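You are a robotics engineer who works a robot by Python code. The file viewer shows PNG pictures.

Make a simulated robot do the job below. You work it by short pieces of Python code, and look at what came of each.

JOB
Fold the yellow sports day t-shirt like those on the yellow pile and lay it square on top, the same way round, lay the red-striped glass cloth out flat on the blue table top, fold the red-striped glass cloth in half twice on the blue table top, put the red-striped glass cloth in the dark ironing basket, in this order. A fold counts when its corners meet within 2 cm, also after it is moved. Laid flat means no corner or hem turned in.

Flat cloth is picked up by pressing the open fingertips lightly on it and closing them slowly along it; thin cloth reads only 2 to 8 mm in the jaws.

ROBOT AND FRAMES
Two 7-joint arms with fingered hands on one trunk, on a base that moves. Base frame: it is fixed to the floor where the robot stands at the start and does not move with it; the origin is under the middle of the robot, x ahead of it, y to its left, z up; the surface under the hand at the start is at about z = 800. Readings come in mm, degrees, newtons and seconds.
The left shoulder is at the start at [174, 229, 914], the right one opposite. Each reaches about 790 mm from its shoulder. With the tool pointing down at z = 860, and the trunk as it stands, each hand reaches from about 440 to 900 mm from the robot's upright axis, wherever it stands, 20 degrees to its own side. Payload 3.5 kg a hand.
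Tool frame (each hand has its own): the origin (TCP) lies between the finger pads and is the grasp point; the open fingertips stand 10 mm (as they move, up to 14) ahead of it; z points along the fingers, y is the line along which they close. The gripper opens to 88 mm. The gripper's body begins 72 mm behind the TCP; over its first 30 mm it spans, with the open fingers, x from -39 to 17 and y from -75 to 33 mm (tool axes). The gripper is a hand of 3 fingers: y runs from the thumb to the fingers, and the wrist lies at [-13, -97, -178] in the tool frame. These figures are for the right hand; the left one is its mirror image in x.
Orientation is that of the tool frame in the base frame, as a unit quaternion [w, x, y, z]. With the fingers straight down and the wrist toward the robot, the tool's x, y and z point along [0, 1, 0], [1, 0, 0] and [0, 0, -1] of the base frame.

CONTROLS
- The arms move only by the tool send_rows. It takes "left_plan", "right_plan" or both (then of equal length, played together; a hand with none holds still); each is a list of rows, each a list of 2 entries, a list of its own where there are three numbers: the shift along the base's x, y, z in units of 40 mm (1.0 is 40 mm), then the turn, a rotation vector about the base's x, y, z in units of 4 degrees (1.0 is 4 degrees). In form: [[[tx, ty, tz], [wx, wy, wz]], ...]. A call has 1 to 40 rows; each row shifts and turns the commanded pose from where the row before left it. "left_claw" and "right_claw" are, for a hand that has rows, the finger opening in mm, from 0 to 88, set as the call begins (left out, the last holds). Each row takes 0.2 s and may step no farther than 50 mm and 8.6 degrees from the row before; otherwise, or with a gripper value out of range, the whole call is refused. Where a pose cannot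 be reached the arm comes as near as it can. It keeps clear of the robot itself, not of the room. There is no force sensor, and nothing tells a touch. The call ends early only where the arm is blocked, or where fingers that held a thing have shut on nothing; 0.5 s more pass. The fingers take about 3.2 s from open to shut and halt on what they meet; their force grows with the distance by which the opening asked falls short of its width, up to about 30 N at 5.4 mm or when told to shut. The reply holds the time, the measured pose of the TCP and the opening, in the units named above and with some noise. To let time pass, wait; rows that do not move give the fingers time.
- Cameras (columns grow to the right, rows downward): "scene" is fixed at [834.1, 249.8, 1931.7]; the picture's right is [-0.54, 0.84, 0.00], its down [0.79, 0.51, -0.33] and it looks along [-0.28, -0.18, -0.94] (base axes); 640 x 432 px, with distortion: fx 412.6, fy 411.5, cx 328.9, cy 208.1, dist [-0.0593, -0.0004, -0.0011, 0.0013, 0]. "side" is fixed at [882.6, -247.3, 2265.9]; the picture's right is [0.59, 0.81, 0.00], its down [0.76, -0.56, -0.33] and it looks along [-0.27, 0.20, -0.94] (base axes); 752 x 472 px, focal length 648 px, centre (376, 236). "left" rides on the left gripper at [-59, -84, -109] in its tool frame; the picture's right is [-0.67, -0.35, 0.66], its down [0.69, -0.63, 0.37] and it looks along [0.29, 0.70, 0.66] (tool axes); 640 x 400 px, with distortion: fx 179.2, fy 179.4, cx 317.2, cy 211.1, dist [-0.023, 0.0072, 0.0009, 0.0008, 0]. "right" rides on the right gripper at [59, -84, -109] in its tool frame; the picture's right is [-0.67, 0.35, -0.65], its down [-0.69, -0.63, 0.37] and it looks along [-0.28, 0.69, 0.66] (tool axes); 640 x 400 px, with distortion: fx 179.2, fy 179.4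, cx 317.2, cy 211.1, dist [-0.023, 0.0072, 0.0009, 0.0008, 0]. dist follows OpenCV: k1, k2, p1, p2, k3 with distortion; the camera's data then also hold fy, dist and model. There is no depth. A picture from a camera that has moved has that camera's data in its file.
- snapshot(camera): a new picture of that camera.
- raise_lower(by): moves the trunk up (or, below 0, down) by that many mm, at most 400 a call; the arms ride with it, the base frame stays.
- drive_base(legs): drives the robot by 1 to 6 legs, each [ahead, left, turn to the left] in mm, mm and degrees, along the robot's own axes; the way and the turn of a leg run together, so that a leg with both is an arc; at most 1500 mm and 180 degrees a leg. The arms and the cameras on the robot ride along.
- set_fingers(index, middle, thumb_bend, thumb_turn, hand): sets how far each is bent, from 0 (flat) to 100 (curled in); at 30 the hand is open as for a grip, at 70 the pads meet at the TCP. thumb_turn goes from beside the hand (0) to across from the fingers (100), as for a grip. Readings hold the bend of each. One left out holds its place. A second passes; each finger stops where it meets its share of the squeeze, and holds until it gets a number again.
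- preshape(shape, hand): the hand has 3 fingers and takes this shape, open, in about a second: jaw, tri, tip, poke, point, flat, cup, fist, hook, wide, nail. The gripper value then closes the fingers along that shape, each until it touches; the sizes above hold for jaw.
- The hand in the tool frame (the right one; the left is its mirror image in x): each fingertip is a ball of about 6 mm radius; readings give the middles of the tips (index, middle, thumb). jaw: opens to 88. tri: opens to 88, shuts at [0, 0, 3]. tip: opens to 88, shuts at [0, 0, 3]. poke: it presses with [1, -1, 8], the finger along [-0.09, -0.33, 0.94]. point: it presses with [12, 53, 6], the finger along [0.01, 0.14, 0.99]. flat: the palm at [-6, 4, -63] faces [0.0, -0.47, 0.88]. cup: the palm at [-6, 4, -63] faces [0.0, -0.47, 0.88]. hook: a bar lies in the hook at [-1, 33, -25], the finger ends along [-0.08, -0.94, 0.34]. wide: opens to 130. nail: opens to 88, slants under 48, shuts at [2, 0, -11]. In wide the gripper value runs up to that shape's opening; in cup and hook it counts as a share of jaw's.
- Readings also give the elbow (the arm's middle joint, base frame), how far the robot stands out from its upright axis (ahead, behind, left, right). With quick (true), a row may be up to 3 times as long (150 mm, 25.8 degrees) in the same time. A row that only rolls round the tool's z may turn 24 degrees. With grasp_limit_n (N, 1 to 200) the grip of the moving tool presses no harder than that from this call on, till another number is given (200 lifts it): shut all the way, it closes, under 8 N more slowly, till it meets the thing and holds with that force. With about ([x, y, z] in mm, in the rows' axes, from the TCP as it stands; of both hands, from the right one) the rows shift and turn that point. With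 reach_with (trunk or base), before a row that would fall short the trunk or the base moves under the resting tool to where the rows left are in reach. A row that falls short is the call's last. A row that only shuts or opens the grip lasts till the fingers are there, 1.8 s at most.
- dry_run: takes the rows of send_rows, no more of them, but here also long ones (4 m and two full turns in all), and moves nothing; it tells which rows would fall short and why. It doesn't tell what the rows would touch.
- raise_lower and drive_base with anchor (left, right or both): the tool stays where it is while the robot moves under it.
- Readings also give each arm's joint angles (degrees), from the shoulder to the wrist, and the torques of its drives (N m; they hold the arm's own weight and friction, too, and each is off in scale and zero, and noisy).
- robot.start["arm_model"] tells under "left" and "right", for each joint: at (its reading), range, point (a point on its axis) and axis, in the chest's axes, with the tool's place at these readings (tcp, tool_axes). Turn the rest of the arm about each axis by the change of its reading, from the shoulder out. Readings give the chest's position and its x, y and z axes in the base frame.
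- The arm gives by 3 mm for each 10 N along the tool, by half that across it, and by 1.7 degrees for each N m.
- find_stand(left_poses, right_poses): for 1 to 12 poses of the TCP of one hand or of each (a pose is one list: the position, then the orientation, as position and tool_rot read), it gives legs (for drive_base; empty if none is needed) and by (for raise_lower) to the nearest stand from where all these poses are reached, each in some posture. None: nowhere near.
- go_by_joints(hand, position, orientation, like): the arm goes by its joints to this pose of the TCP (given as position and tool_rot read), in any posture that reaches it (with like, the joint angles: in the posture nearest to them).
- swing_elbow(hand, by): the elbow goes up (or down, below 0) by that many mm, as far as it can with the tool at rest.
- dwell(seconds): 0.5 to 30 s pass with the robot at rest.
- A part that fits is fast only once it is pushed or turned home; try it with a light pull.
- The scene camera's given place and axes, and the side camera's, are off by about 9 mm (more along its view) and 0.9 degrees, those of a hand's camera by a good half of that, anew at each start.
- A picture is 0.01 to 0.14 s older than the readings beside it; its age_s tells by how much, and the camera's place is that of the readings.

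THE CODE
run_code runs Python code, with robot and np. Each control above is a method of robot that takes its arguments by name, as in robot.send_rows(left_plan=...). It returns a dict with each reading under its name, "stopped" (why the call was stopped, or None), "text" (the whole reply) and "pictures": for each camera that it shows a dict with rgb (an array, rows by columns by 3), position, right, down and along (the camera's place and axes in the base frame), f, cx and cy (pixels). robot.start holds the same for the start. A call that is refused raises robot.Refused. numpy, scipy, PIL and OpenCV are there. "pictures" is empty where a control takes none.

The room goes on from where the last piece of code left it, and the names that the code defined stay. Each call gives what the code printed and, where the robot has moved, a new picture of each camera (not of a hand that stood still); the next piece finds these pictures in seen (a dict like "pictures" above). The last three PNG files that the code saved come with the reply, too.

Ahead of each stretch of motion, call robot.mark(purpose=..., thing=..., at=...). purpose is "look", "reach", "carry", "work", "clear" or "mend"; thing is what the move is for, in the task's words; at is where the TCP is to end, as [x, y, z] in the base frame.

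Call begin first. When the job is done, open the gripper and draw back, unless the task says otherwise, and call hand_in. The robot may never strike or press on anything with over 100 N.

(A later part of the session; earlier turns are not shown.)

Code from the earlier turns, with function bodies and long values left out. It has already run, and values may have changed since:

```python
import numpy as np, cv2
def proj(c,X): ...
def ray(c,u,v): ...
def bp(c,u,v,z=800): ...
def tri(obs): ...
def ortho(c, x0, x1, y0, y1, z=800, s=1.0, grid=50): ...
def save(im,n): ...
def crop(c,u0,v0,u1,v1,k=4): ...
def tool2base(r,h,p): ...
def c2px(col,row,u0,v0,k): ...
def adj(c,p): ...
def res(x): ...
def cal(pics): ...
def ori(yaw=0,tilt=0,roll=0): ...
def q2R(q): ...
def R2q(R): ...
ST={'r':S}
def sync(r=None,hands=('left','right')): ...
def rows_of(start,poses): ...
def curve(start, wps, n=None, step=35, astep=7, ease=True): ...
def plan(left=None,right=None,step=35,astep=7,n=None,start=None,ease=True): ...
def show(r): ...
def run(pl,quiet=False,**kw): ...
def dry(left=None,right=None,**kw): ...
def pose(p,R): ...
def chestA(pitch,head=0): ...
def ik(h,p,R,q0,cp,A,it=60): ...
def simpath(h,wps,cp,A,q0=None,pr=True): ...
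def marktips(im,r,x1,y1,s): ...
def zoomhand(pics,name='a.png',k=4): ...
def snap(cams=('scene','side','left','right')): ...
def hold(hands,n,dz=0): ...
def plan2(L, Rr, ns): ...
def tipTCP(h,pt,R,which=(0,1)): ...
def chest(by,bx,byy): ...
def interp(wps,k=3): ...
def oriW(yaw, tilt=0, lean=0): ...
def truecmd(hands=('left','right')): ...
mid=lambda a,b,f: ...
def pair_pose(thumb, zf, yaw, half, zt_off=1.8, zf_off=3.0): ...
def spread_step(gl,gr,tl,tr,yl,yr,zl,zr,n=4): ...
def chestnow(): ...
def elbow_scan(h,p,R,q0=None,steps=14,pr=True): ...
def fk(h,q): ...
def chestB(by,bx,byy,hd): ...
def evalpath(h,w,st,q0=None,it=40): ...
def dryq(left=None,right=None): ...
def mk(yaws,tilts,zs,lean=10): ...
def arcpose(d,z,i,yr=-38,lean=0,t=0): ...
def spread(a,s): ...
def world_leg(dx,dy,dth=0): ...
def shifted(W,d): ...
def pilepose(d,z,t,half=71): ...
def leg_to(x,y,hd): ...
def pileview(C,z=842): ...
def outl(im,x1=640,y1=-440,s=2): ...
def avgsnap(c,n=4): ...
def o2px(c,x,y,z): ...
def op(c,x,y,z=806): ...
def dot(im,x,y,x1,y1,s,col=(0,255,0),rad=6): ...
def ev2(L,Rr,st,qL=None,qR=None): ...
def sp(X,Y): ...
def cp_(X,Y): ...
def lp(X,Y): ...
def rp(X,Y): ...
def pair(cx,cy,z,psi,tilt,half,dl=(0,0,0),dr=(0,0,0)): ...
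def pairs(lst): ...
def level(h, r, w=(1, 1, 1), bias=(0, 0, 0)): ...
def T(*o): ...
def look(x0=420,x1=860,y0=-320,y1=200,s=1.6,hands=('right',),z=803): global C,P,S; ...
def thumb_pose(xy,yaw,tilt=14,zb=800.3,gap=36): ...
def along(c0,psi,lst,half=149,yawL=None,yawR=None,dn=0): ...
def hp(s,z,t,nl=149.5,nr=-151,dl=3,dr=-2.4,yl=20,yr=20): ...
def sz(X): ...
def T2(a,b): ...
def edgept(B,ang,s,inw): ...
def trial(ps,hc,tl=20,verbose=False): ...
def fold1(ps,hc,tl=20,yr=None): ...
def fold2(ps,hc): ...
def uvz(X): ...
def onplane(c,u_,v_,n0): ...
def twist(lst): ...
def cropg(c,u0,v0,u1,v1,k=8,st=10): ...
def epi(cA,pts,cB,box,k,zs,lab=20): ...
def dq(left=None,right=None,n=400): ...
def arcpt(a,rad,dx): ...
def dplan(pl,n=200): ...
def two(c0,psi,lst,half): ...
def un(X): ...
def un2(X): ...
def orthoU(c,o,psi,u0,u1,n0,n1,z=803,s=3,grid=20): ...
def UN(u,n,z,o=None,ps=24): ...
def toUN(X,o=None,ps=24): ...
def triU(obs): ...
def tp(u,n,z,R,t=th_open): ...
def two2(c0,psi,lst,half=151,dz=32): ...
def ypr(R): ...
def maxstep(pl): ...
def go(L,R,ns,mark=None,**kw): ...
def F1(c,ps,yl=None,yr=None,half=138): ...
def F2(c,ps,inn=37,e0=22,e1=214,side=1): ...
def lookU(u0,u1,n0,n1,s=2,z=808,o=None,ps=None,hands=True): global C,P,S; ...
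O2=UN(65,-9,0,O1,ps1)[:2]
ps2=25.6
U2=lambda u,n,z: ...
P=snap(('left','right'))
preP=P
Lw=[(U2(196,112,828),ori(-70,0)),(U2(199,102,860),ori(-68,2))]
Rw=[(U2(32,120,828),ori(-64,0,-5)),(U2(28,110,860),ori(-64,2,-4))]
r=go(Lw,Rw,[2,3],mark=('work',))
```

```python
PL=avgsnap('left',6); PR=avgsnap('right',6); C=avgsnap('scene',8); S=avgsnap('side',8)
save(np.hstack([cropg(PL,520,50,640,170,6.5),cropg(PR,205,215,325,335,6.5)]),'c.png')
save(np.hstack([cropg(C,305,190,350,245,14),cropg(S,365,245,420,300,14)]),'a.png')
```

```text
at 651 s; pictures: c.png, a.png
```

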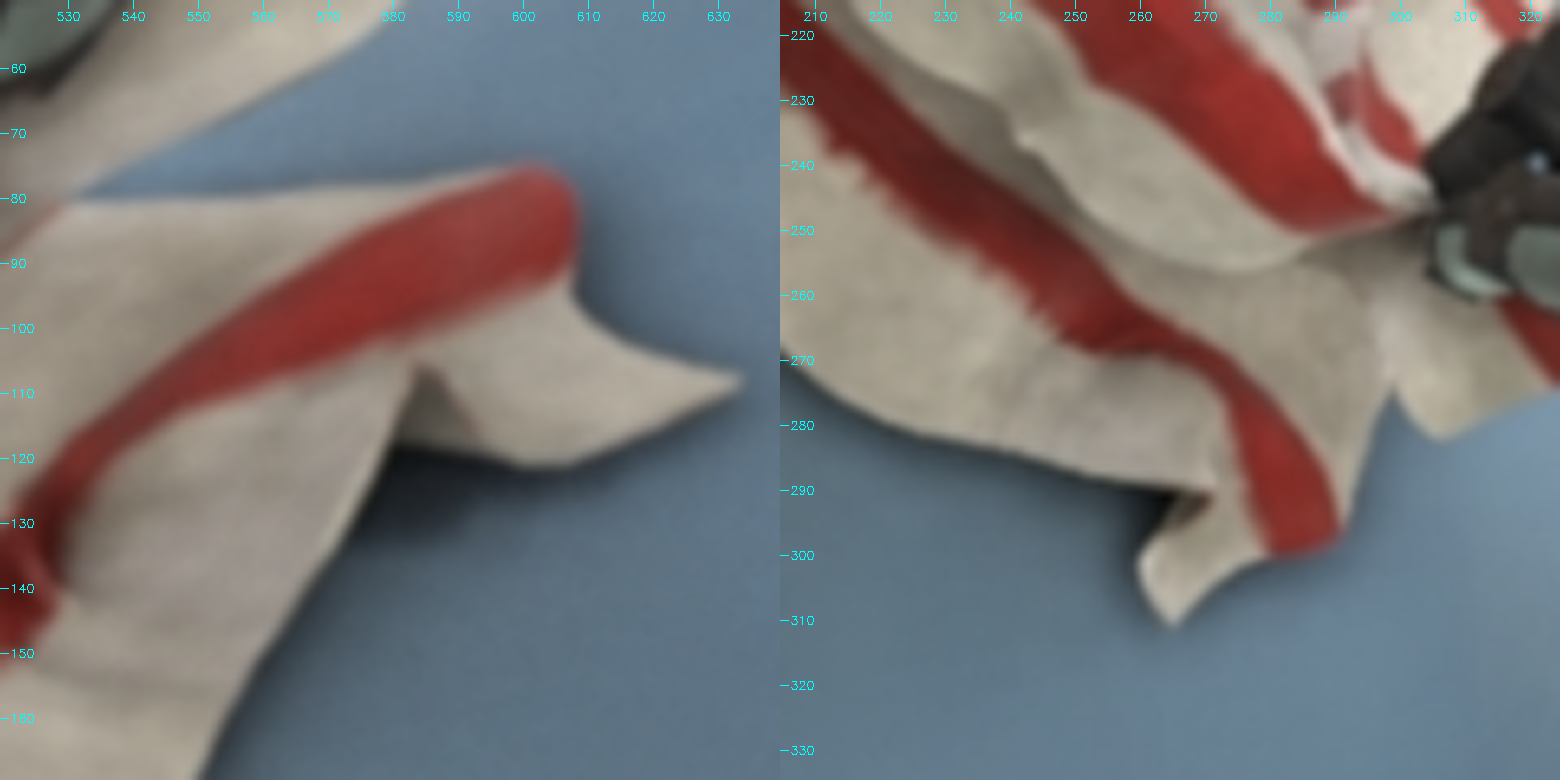

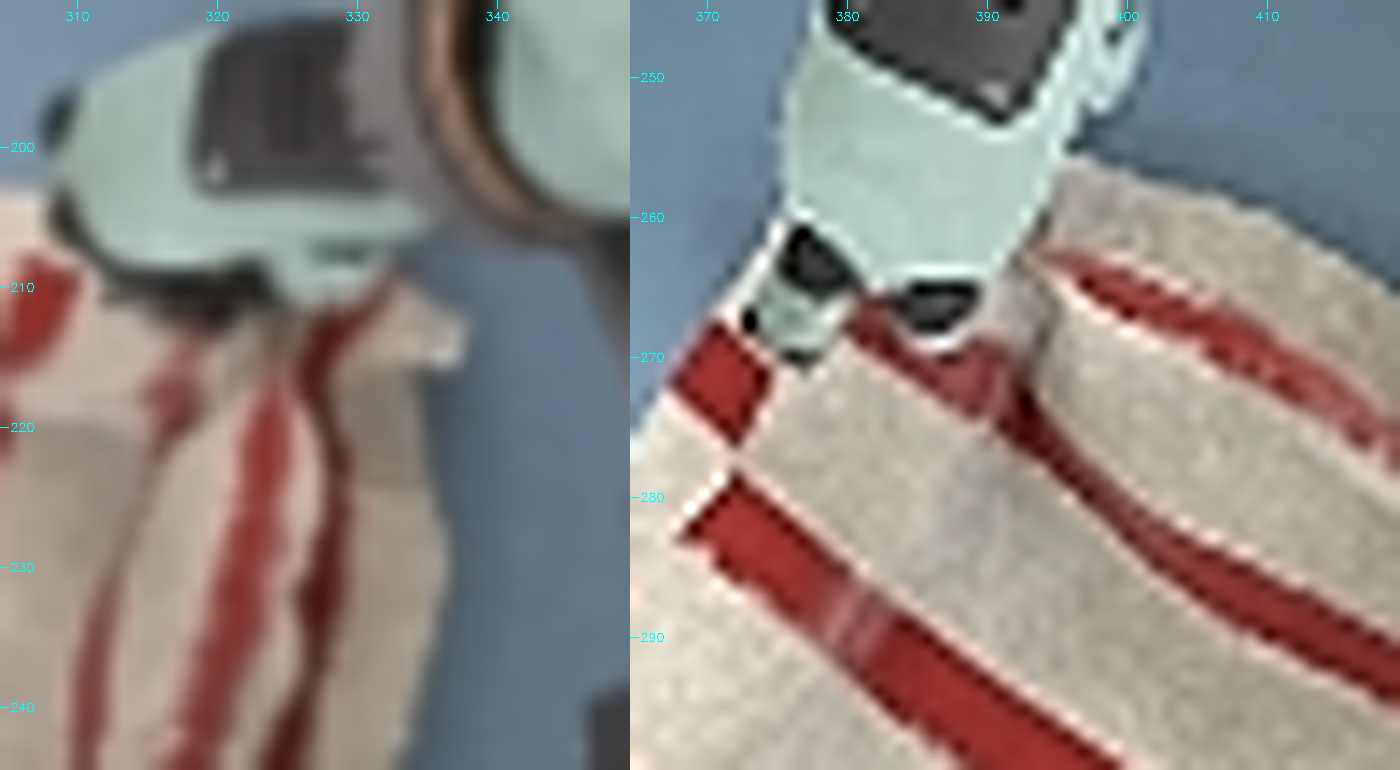

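```python
for k,obs in (('low tip',[(PL,634.5,108),(PR,265,311.5),(C,337.3,211.5)]),('low tip LR',[(PL,634.5,108),(PR,265,311.5)]),('arch peak',[(PL,584,105),(PR,271,290.5)]),('arch foot near',[(PL,603,121.5),(PR,259.5,301.5),(C,336.5,215.5)]),('arch foot far',[(PL,560,150),(PR,237,283)]),('s1 hem outer',[(PL,607,94),(PR,280,300.5),(C,332.5,210)]),('s1 hem inner',[(PL,599,75),(PR,291,297)]),('top tip',[(PL,582.5,49),(PR,306.5,282)]),('edge u70',[(PL,541,185),(PR,212,277)])):
    X,e=tri(obs); print(k,toUN(X,O2,ps2),np.round(e,1))
print(toUN(PL['position'],O2,ps2),toUN(PR['position'],O2,ps2))
for h in ('left','right'): print(toUN(ST['r'][h+'_position'],O2,ps2))
save(np.hstack([cropg(PL,470,0,640,110,4.7),cropg(PR,270,220,380,310,5.75)[:517]]),'c.png')
```

```text
low tip [  6.3 155.1 795.9] [2.3 0.4 1.9]
low tip LR [  1.9 152.4 788.8] [1. 1.]
arch peak [ 15.1 139.3 805. ] [1.2 1.2]
arch foot near [ 21.7 154.  804.9] [3.2 1.3 2.4]
arch foot far [ 47.8 152.2 808.5] [1.8 1.8]
s1 hem outer [  4.6 142.2 804.5] [2.1 2.8 1.2]
s1 hem inner [-17.1 126.  791.8] [1.6 1.6]
top tip [ -7.9 117.9 820.7] [0.3 0.3]
edge u70 [ 64.2 156.4 794.2] [1.2 1.2]
[145.4 195.3 964.7] [ 95.9 201.9 966.3]
[199.  102.5 860.3]
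[ 27.5 110.6 860.2]
at 651 s; pictures: c.png
```

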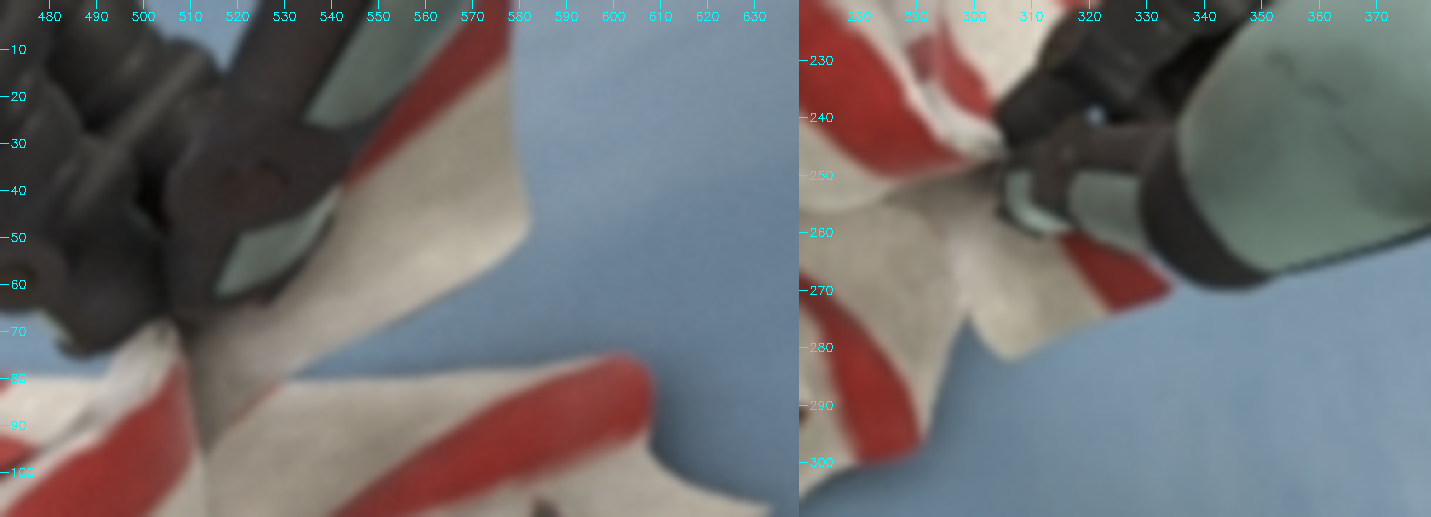

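```python
Lw=[(U2(199,108,843),ori(-68,1))]
Rw=[(U2(28,116,846),ori(-64,0,-4))]
r=go(Lw,Rw,[2],mark=('mend',))
if r:
    r=go([(U2(199,110,845),ori(-68,1)),(U2(199,108,872),ori(-62,1))],[(U2(28,118,848),ori(-64,0,-4)),(U2(26,112,874),ori(-58,0,-4))],[4,2],left_claw=34,right_claw=44)
    lookU(-50,290,-200,200,2,o=O2,ps=ps2)
    save(np.hstack([crop(P['left'],240,0,640,340,2),crop(P['right'],0,0,400,340,2)]),'c.png')
```

```text
t 652.0 stopped: None base [10.3, -25.7, 0.3] chest [72.3, -20.4, 1038.1]
  left [693.2, 81.9, 843.2] cmd [694.   82.2 843. ] gap 0.0 tips [[-4.9, -2.3, 1.7], [8.7, -1.7, 2.8], [0.2, -12.1, 2.4]] J [83.2, 38.8, -41.7, 61.5, 112.1, -83.9, -13.3] T [16.22, 4.81, 4.87, 2.08, 0.19, 0.36, 0.0]
  right [535.3, 15.9, 846.0] cmd [536.3  15.5 846. ] gap 0.0 tips [[4.6, 0.9, 2.7], [-10.1, 0.6, 3.8], [-1.7, -6.9, 2.3]] J [121.5, 14.1, -95.9, 73.8, -137.1, 131.9, -84.4] T [11.72, 4.48, 6.16, -1.36, -0.17, 0.03, 0.05]
t 654.0 stopped: None base [10.3, -25.7, 0.3] chest [72.4, -20.4, 1038.1]
  left [693.6, 81.6, 871.7] cmd [694.   82.2 872. ] gap 32.9 tips [[-4.8, 22.9, 2.8], [8.8, 23.5, 3.1], [1.2, -24.0, 3.6]] J [85.5, 41.1, -42.7, 65.3, 110.3, -83.7, -3.4] T [16.46, 5.55, 5.1, 2.11, 0.25, 0.28, 0.05]
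  right [535.8, 10.7, 873.8] cmd [536.2  11.  874. ] gap 44.4 tips [[5.3, 29.1, 3.0], [-9.8, 27.6, 3.5], [0.0, -29.3, 1.4]] J [125.0, 17.6, -95.5, 78.6, -136.1, 130.6, -87.9] T [12.06, 4.45, 5.9, -1.63, -0.19, 0.12, 0.03]
at 654 s; pictures: scene, right, left, side, a.png, c.png
```

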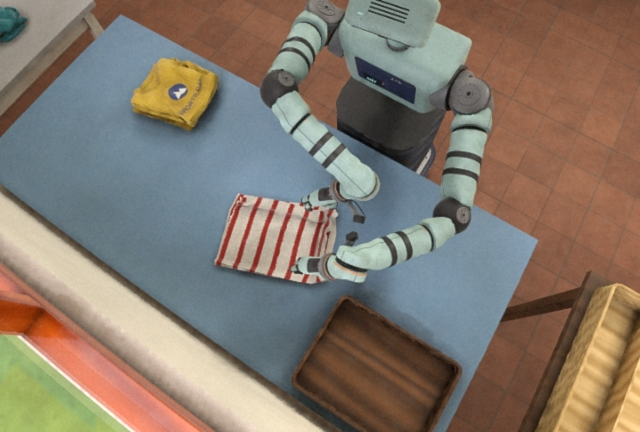

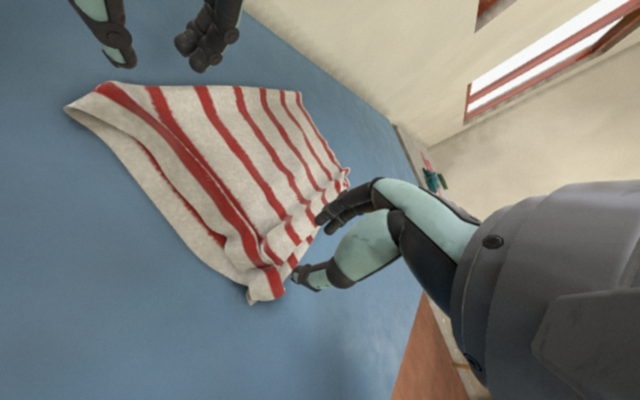

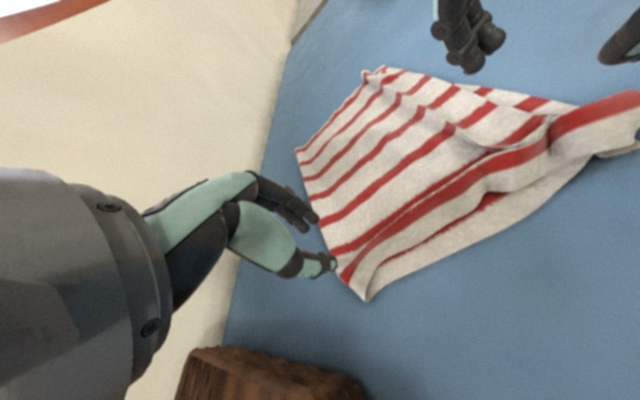

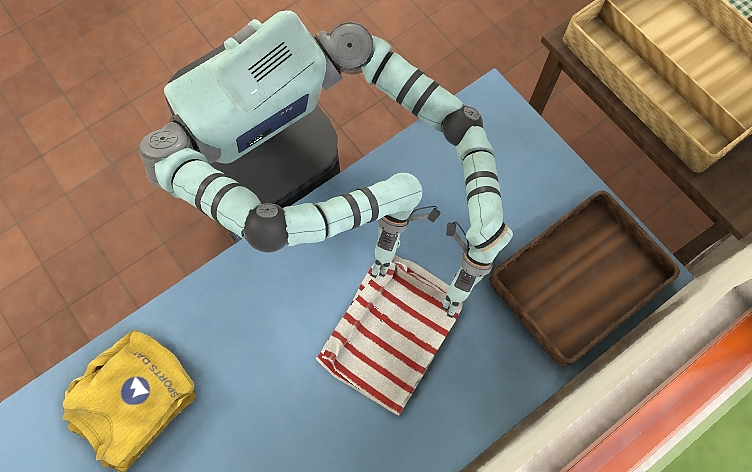

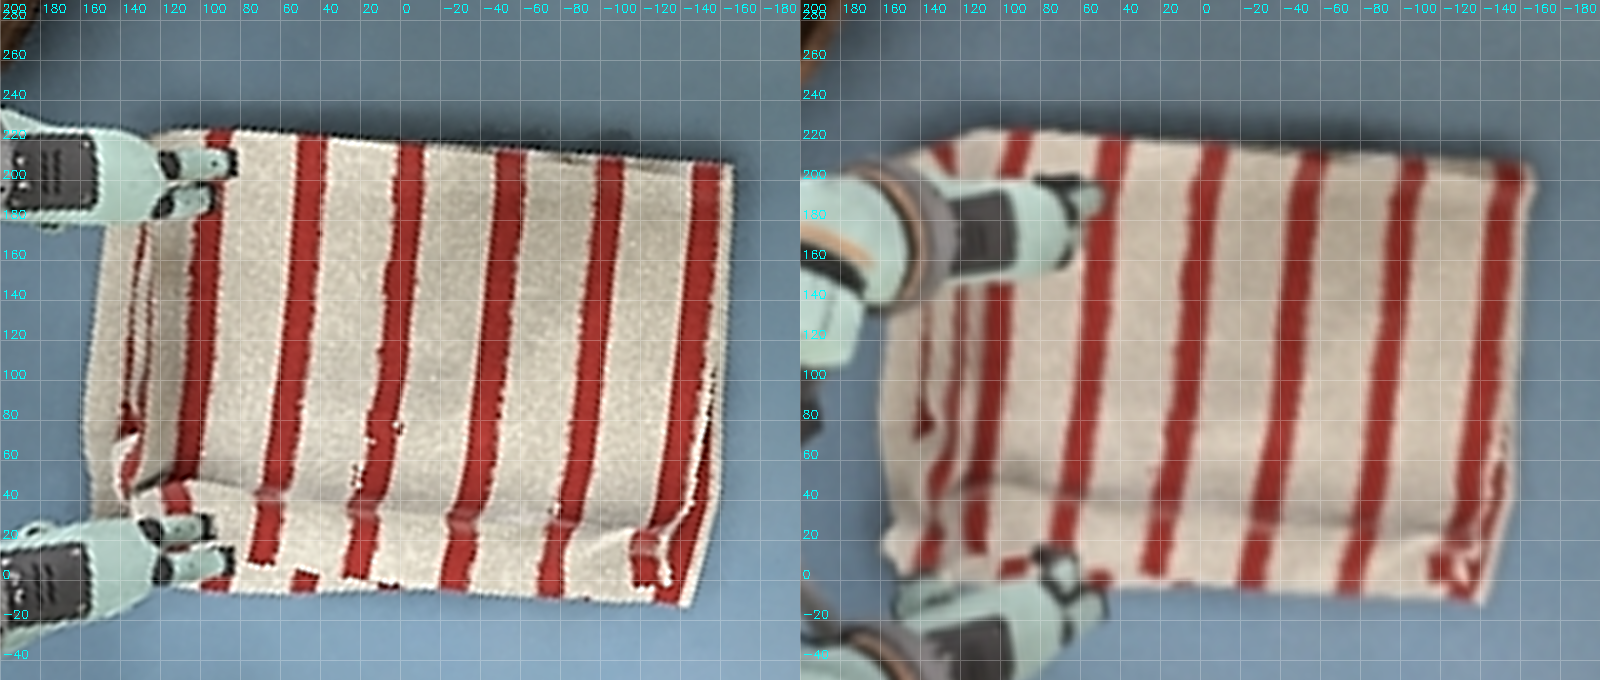

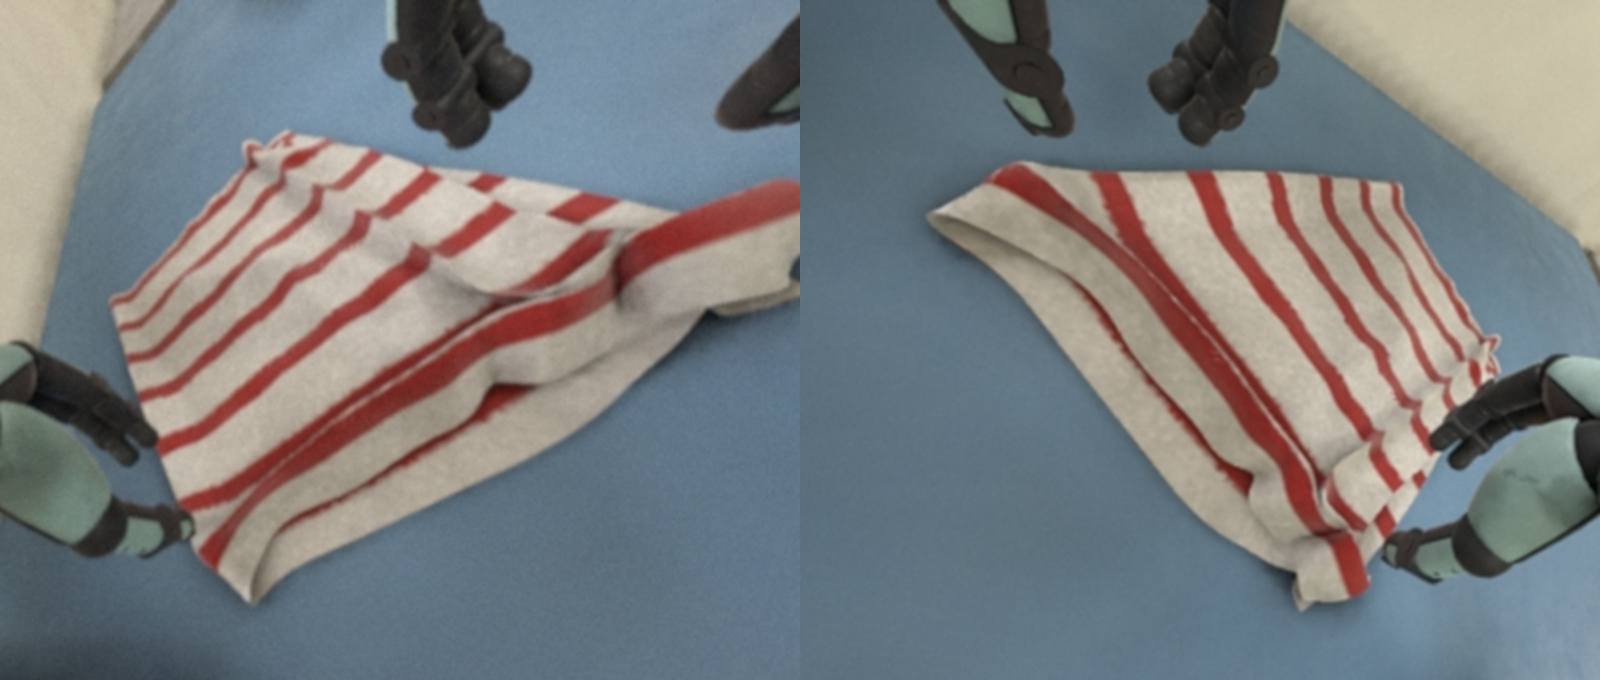

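```python
def Mpath(yl=30,yr=23):
    L=[(U2(200,60,885),ori(-20,0)),(U2(190,4,860),ori(yl,0)),(U2(190,4,809),ori(yl,0)),(U2(205,8,990),ori(yl-5,5)),(U2(205,100,880),ori(yl-5,2)),(U2(205,160,818),ori(yl-5,0))]
    R=[(U2(25,70,885),ori(-20,2)),(U2(42,27,860),ori(yr,3)),(U2(42,14,809),ori(yr,3)),(U2(35,14,990),ori(yr,5)),(U2(35,106,880),ori(yr,3)),(U2(35,166,818),ori(yr,3))]
    return L,R
L,Rr=Mpath(); print(dq(L,Rr,n=420))
for by in (110,70,50,30):
    print(by,evalpath('left',L,(by,10.3,-25.7,0.3))[0],evalpath('right',Rr,(by,10.3,-25.7,0.3))[0])
```

```text
every row is in reach
110 [0, 0, 0, 0, 0, 0] [0, 0, 0, 0, 0, 0]
70 [0, 0, 0, 0, 0, 0] [0, 0, 0, 0, 0, 0]
50 [0, 0, 0, 0, 0, 0] [0, 0, 0, 0, 0, 0]
30 [0, 0, 0, 0, 0, 0] [0, 0, 0, 0, 0, 0]
at 654 s; pictures: scene, side
```

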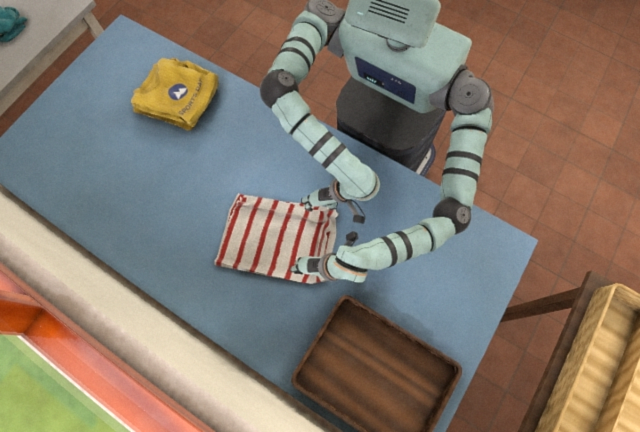

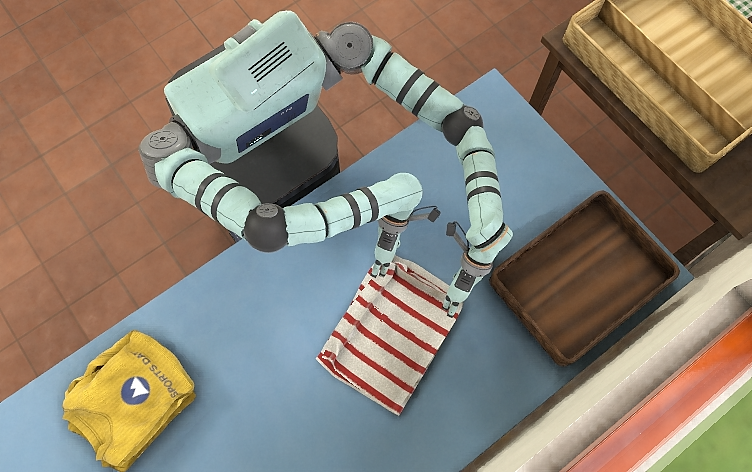

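```python
Lw=[(U2(222,62,888),ori(-18,0)),(U2(215,6,868),ori(28,0))]
Rw=[(U2(18,72,890),ori(-18,2)),(U2(38,26,858),ori(23,3,-3))]
r=go(Lw,Rw,[6,6],mark=('reach',))
if r:
    print(r['left_elbow'],r['right_elbow'],r['right_bend'],r['left_bend'])
    lookU(-50,290,-200,200,2,o=O2,ps=ps2)
    save(np.hstack([cropg(P['left'],230,110,490,340,3),cropg(P['right'],170,140,430,370,3)]),'c.png')
```

```text
t 657.0 stopped: None base [10.3, -25.7, 0.3] chest [71.8, -21.7, 1038.7]
  left [753.6, -5.6, 867.9] cmd [752.5  -2.9 868. ] gap 32.9 tips [[-4.8, 22.9, 2.8], [8.8, 23.5, 3.1], [1.2, -24.0, 3.6]] J [107.2, 9.4, -64.1, 27.8, 73.6, -94.2, 98.9] T [17.38, 4.43, 2.37, 1.07, -0.35, 0.03, 0.0]
  right [583.7, -61.9, 858.1] cmd [584.2 -61.4 858. ] gap 44.4 tips [[5.3, 29.1, 3.0], [-9.8, 27.6, 3.5], [0.0, -29.3, 1.4]] J [109.2, 53.2, -89.0, 111.0, -143.8, 70.8, -127.5] T [10.8, 3.13, 7.64, -0.35, -0.31, -0.14, 0.07]
[417.0, 120.0, 1041.0] [403.0, -374.0, 1102.0] [50.0, 50.0, 50.0, 100.0] [55.0, 55.0, 55.0, 100.0]
at 657 s; pictures: scene, right, left, side, a.png, c.png
```

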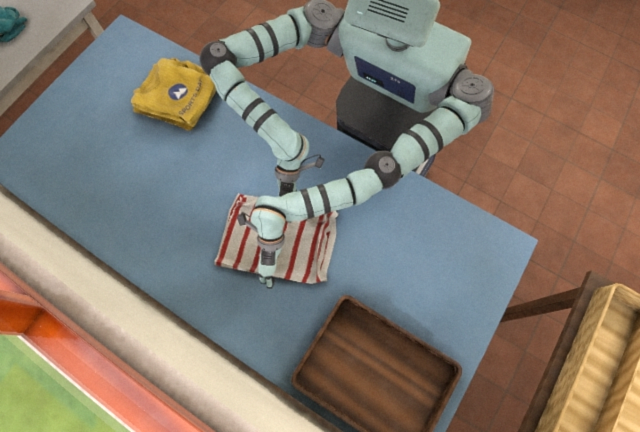

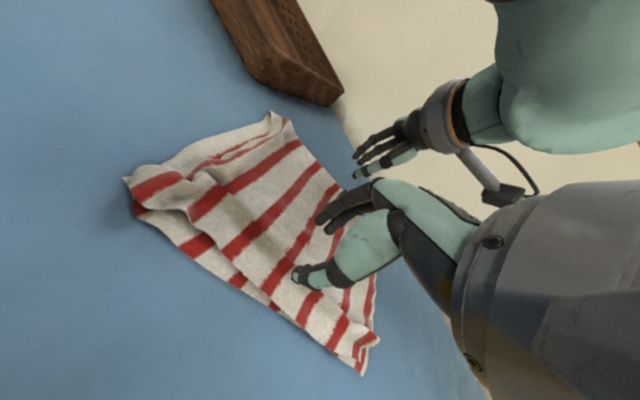

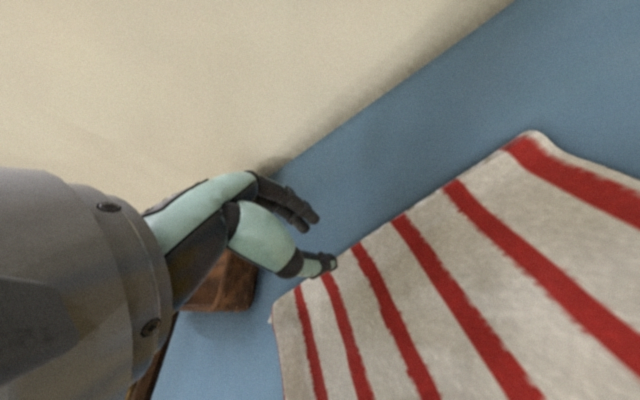

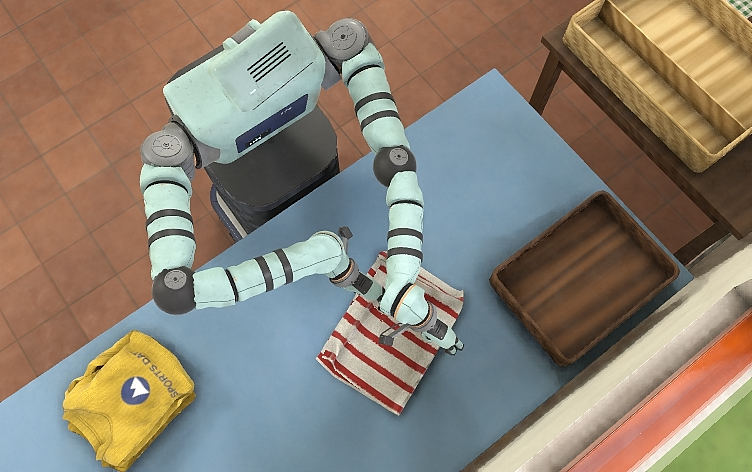

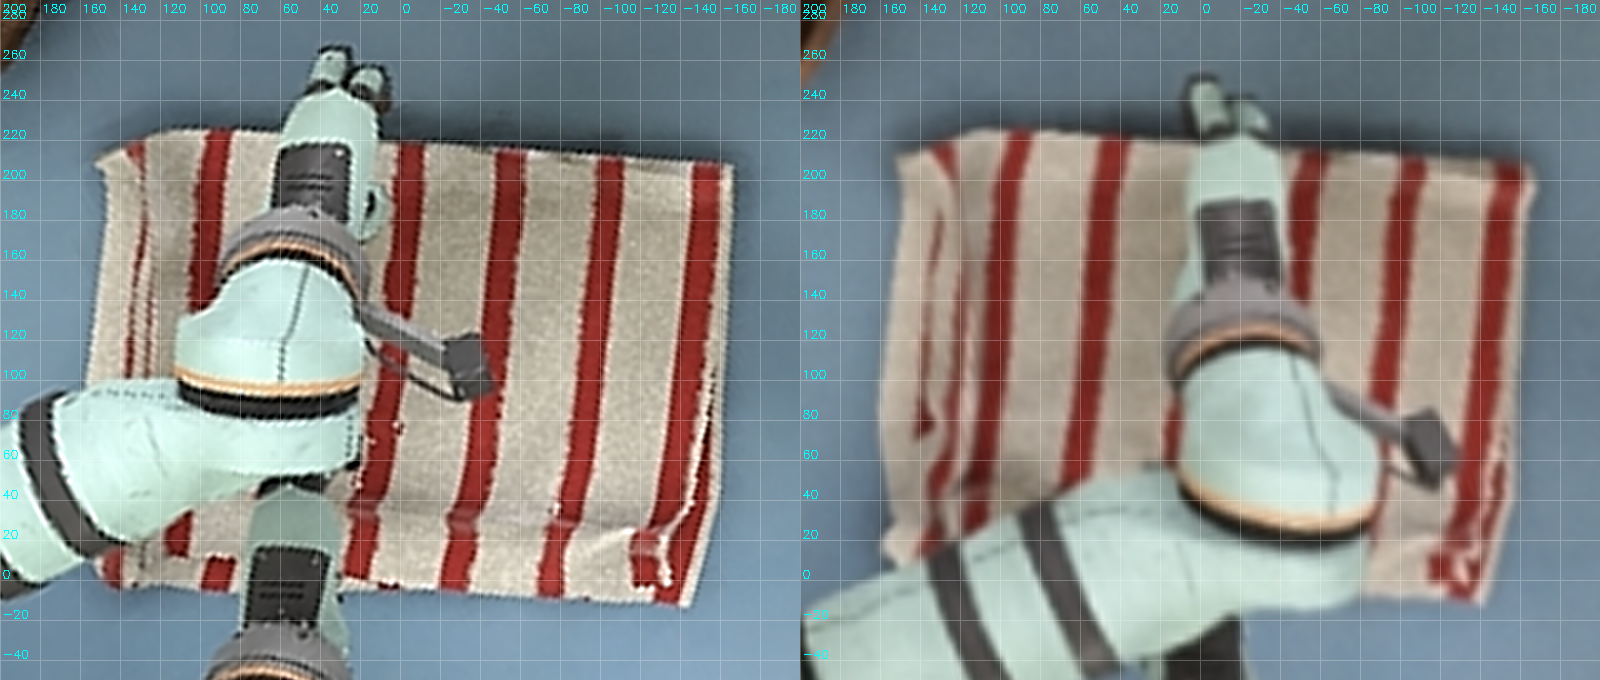

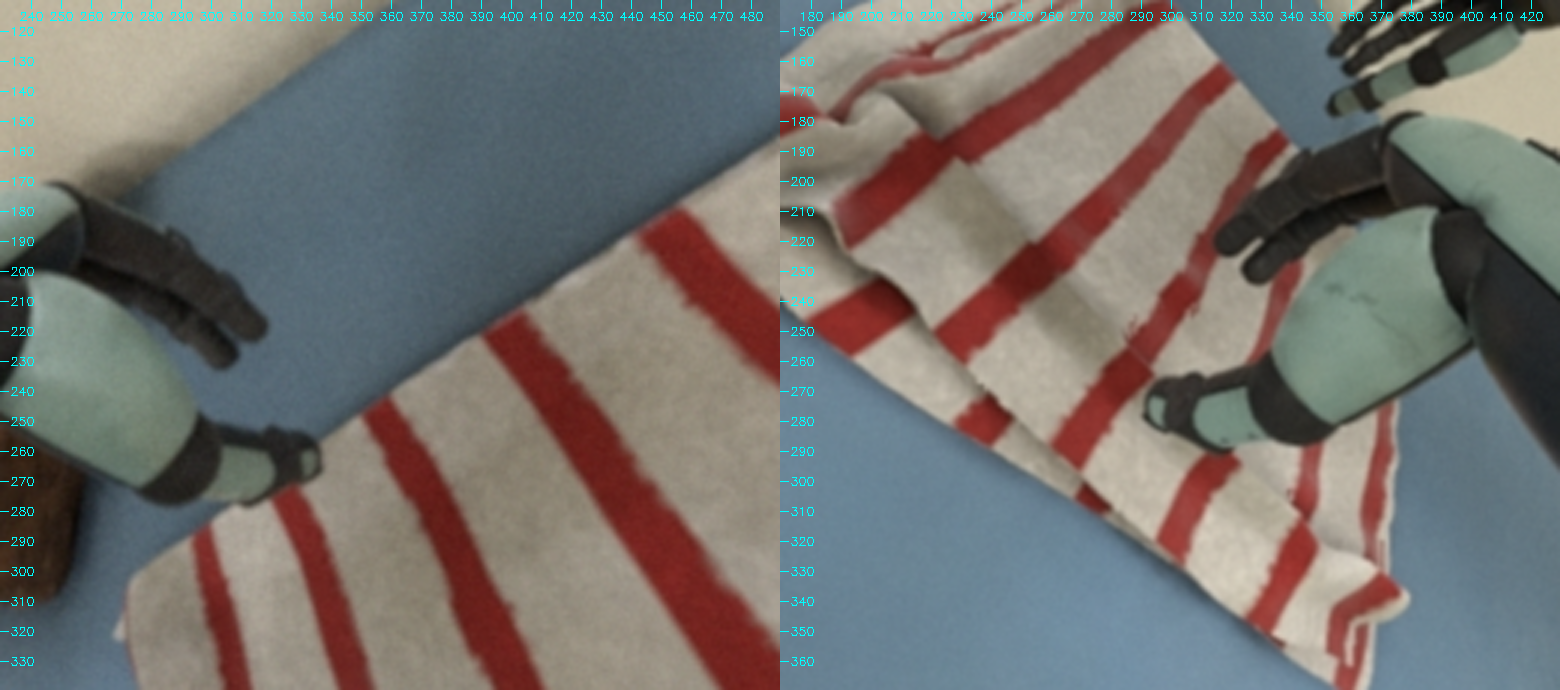

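```python
PR=avgsnap('right',6); PL=avgsnap('left',6)
save(np.hstack([orthoU(PR,O2,ps2,-25,75,-60,90,z=808,s=6,grid=10),orthoU(PL,O2,ps2,160,260,-60,60,z=818,s=6,grid=10)]),'c.png')
print(toUN(ST['r']['left_position'],O2,ps2),toUN(ST['r']['right_position'],O2,ps2))
```

```text
[214.9   3.1 867.9] [ 37.3  25.7 858.1]
at 657 s; pictures: c.png
```

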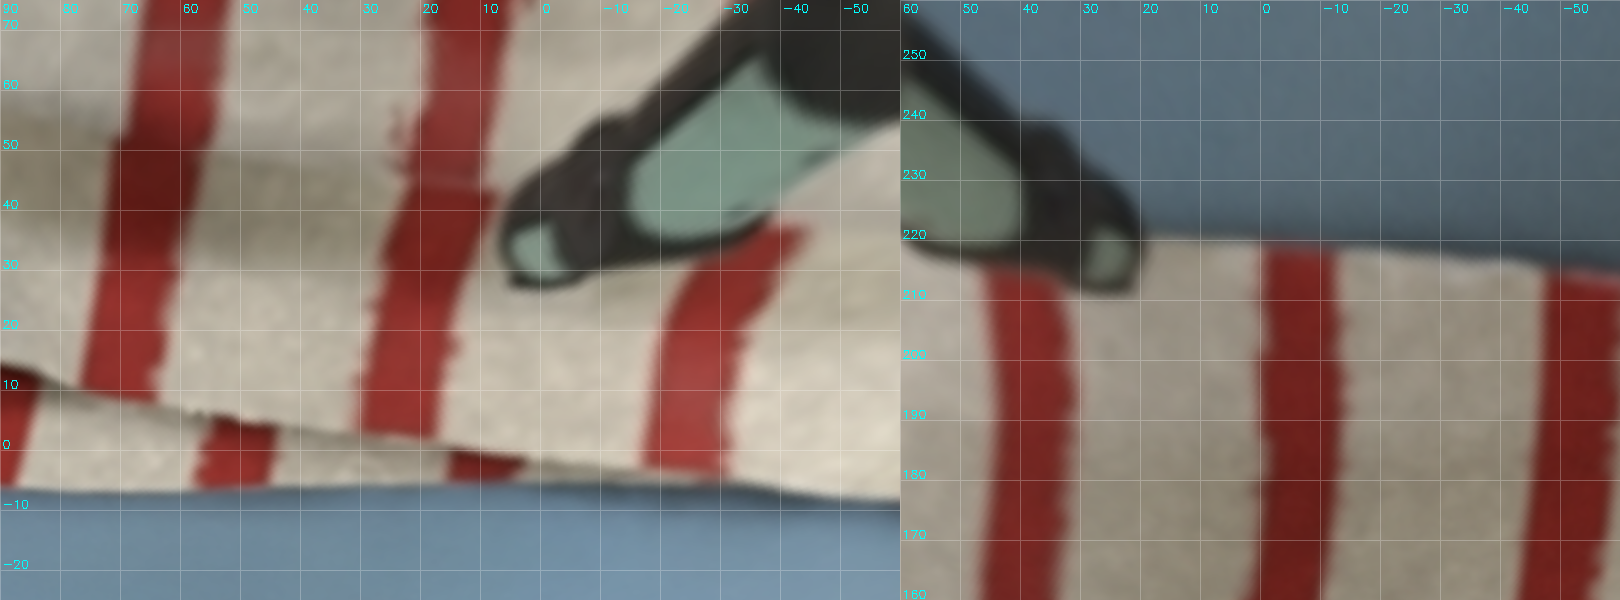

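```python
robot.mark(purpose='work',thing='red-striped glass cloth',at=U2(34,13,810).round().tolist())
r=robot.set_fingers(index=70,middle=70,thumb_bend=30,hand='right'); ST['r']=r; print(r['right_fingertips'],r['right_bend'])
Rw=[(U2(34,26,826),ori(23,4.5,-3)),(U2(34,26,809.8),ori(23,4.5,-3))]
r=go(None,Rw,[2,3])
if r:
    PR=avgsnap('right',4)
    save(np.hstack([orthoU(PR,O2,ps2,-35,75,-60,90,z=806,s=6,grid=10),cropg(PR,220,180,385,345,4)]),'c.png')
```

```text
[[5.5, 6.5, 4.0], [-8.8, 6.2, 3.2], [-3.5, -48.9, 0.6]] [69.0, 70.0, 36.0, 100.0]
t 659.9 stopped: None base [10.3, -25.7, 0.3] chest [71.8, -22.4, 1038.8]
  left [753.8, -6.1, 868.1] cmd [752.5  -2.9 868. ] gap 32.9 tips [[-4.8, 22.9, 2.8], [8.8, 23.5, 3.1], [1.2, -24.0, 3.6]] J [107.1, 9.5, -64.1, 27.9, 73.6, -94.1, 98.8] T [17.54, 4.15, 2.6, 0.68, -0.3, 0.01, 0.03]
  right [580.1, -62.8, 810.7] cmd [580.6 -63.1 809.8] gap 40.3 tips [[5.1, 4.5, 3.7], [-8.8, 6.2, 3.2], [-3.8, -49.5, 1.6]] J [103.6, 51.4, -91.1, 111.5, -153.0, 68.9, -121.3] T [9.69, 2.71, 6.11, 0.21, -0.11, -0.13, 0.04]
at 660 s; pictures: scene, right, side, c.png
```

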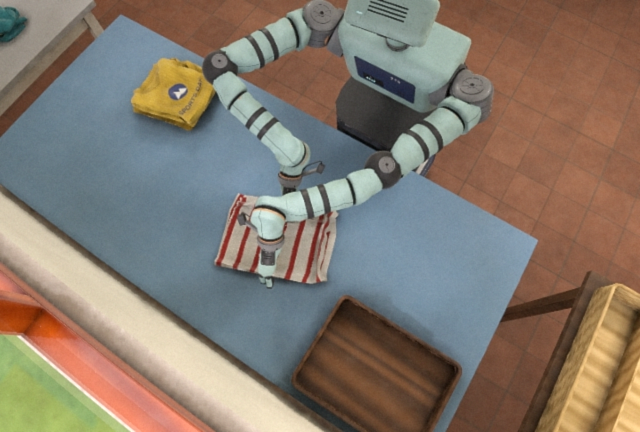

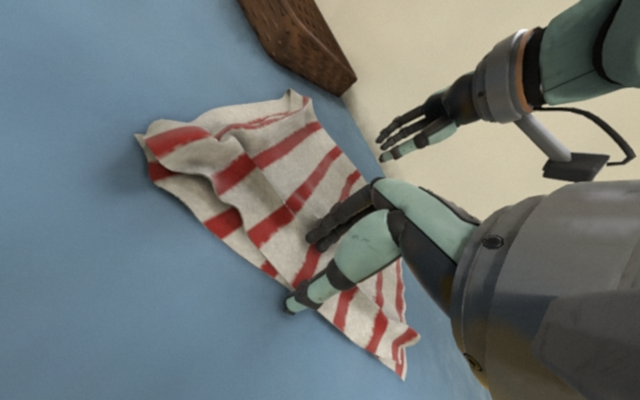

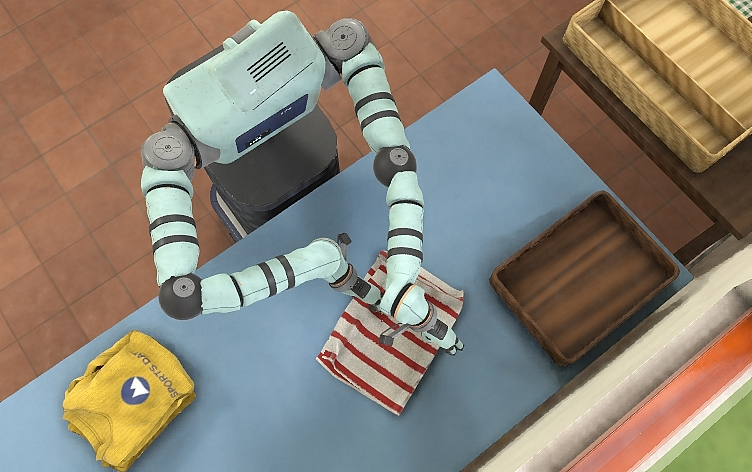

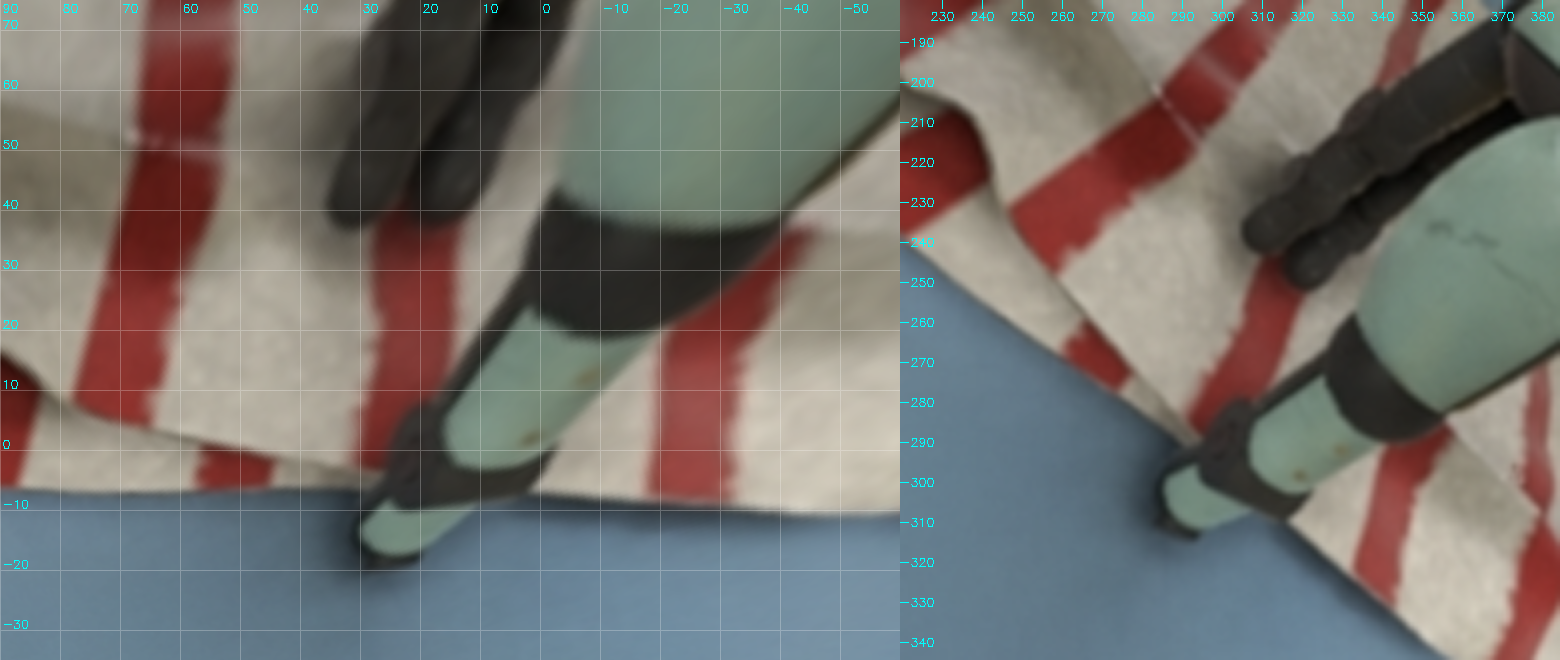

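```python
r=go(None,[(U2(34,12,809.5),ori(23,4.5,-3))],[5])
if r:
    PR=avgsnap('right',4)
    save(np.hstack([orthoU(PR,O2,ps2,-35,75,-70,110,z=806,s=5,grid=10),cropg(PR,200,180,385,364,3)[:550]]),'c.png')
    lookU(-50,290,-200,200,2,o=O2,ps=ps2)
    print(toUN(r['right_position'],O2,ps2))
```

```text
t 661.4 stopped: None base [10.3, -25.7, 0.3] chest [71.0, -22.2, 1038.8]
  left [753.2, -5.7, 868.1] cmd [752.5  -2.9 868. ] gap 32.9 tips [[-4.8, 22.9, 2.8], [8.8, 23.5, 3.1], [1.2, -24.0, 3.6]] J [107.1, 9.4, -64.1, 27.7, 73.6, -94.0, 98.7] T [17.97, 4.23, 2.54, 0.72, -0.26, -0.04, 0.03]
  right [584.7, -75.1, 811.0] cmd [586.6 -75.7 809.5] gap 35.1 tips [[5.1, 4.5, 3.7], [-8.8, 6.2, 3.2], [-4.5, -44.0, 2.7]] J [103.2, 53.3, -91.0, 111.2, -151.5, 67.1, -122.7] T [9.6, 2.76, 4.89, -0.98, -0.22, 0.18, -0.22]
[ 32.5  13.4 811. ]
at 662 s; pictures: scene, right, side, c.png, a.png
```

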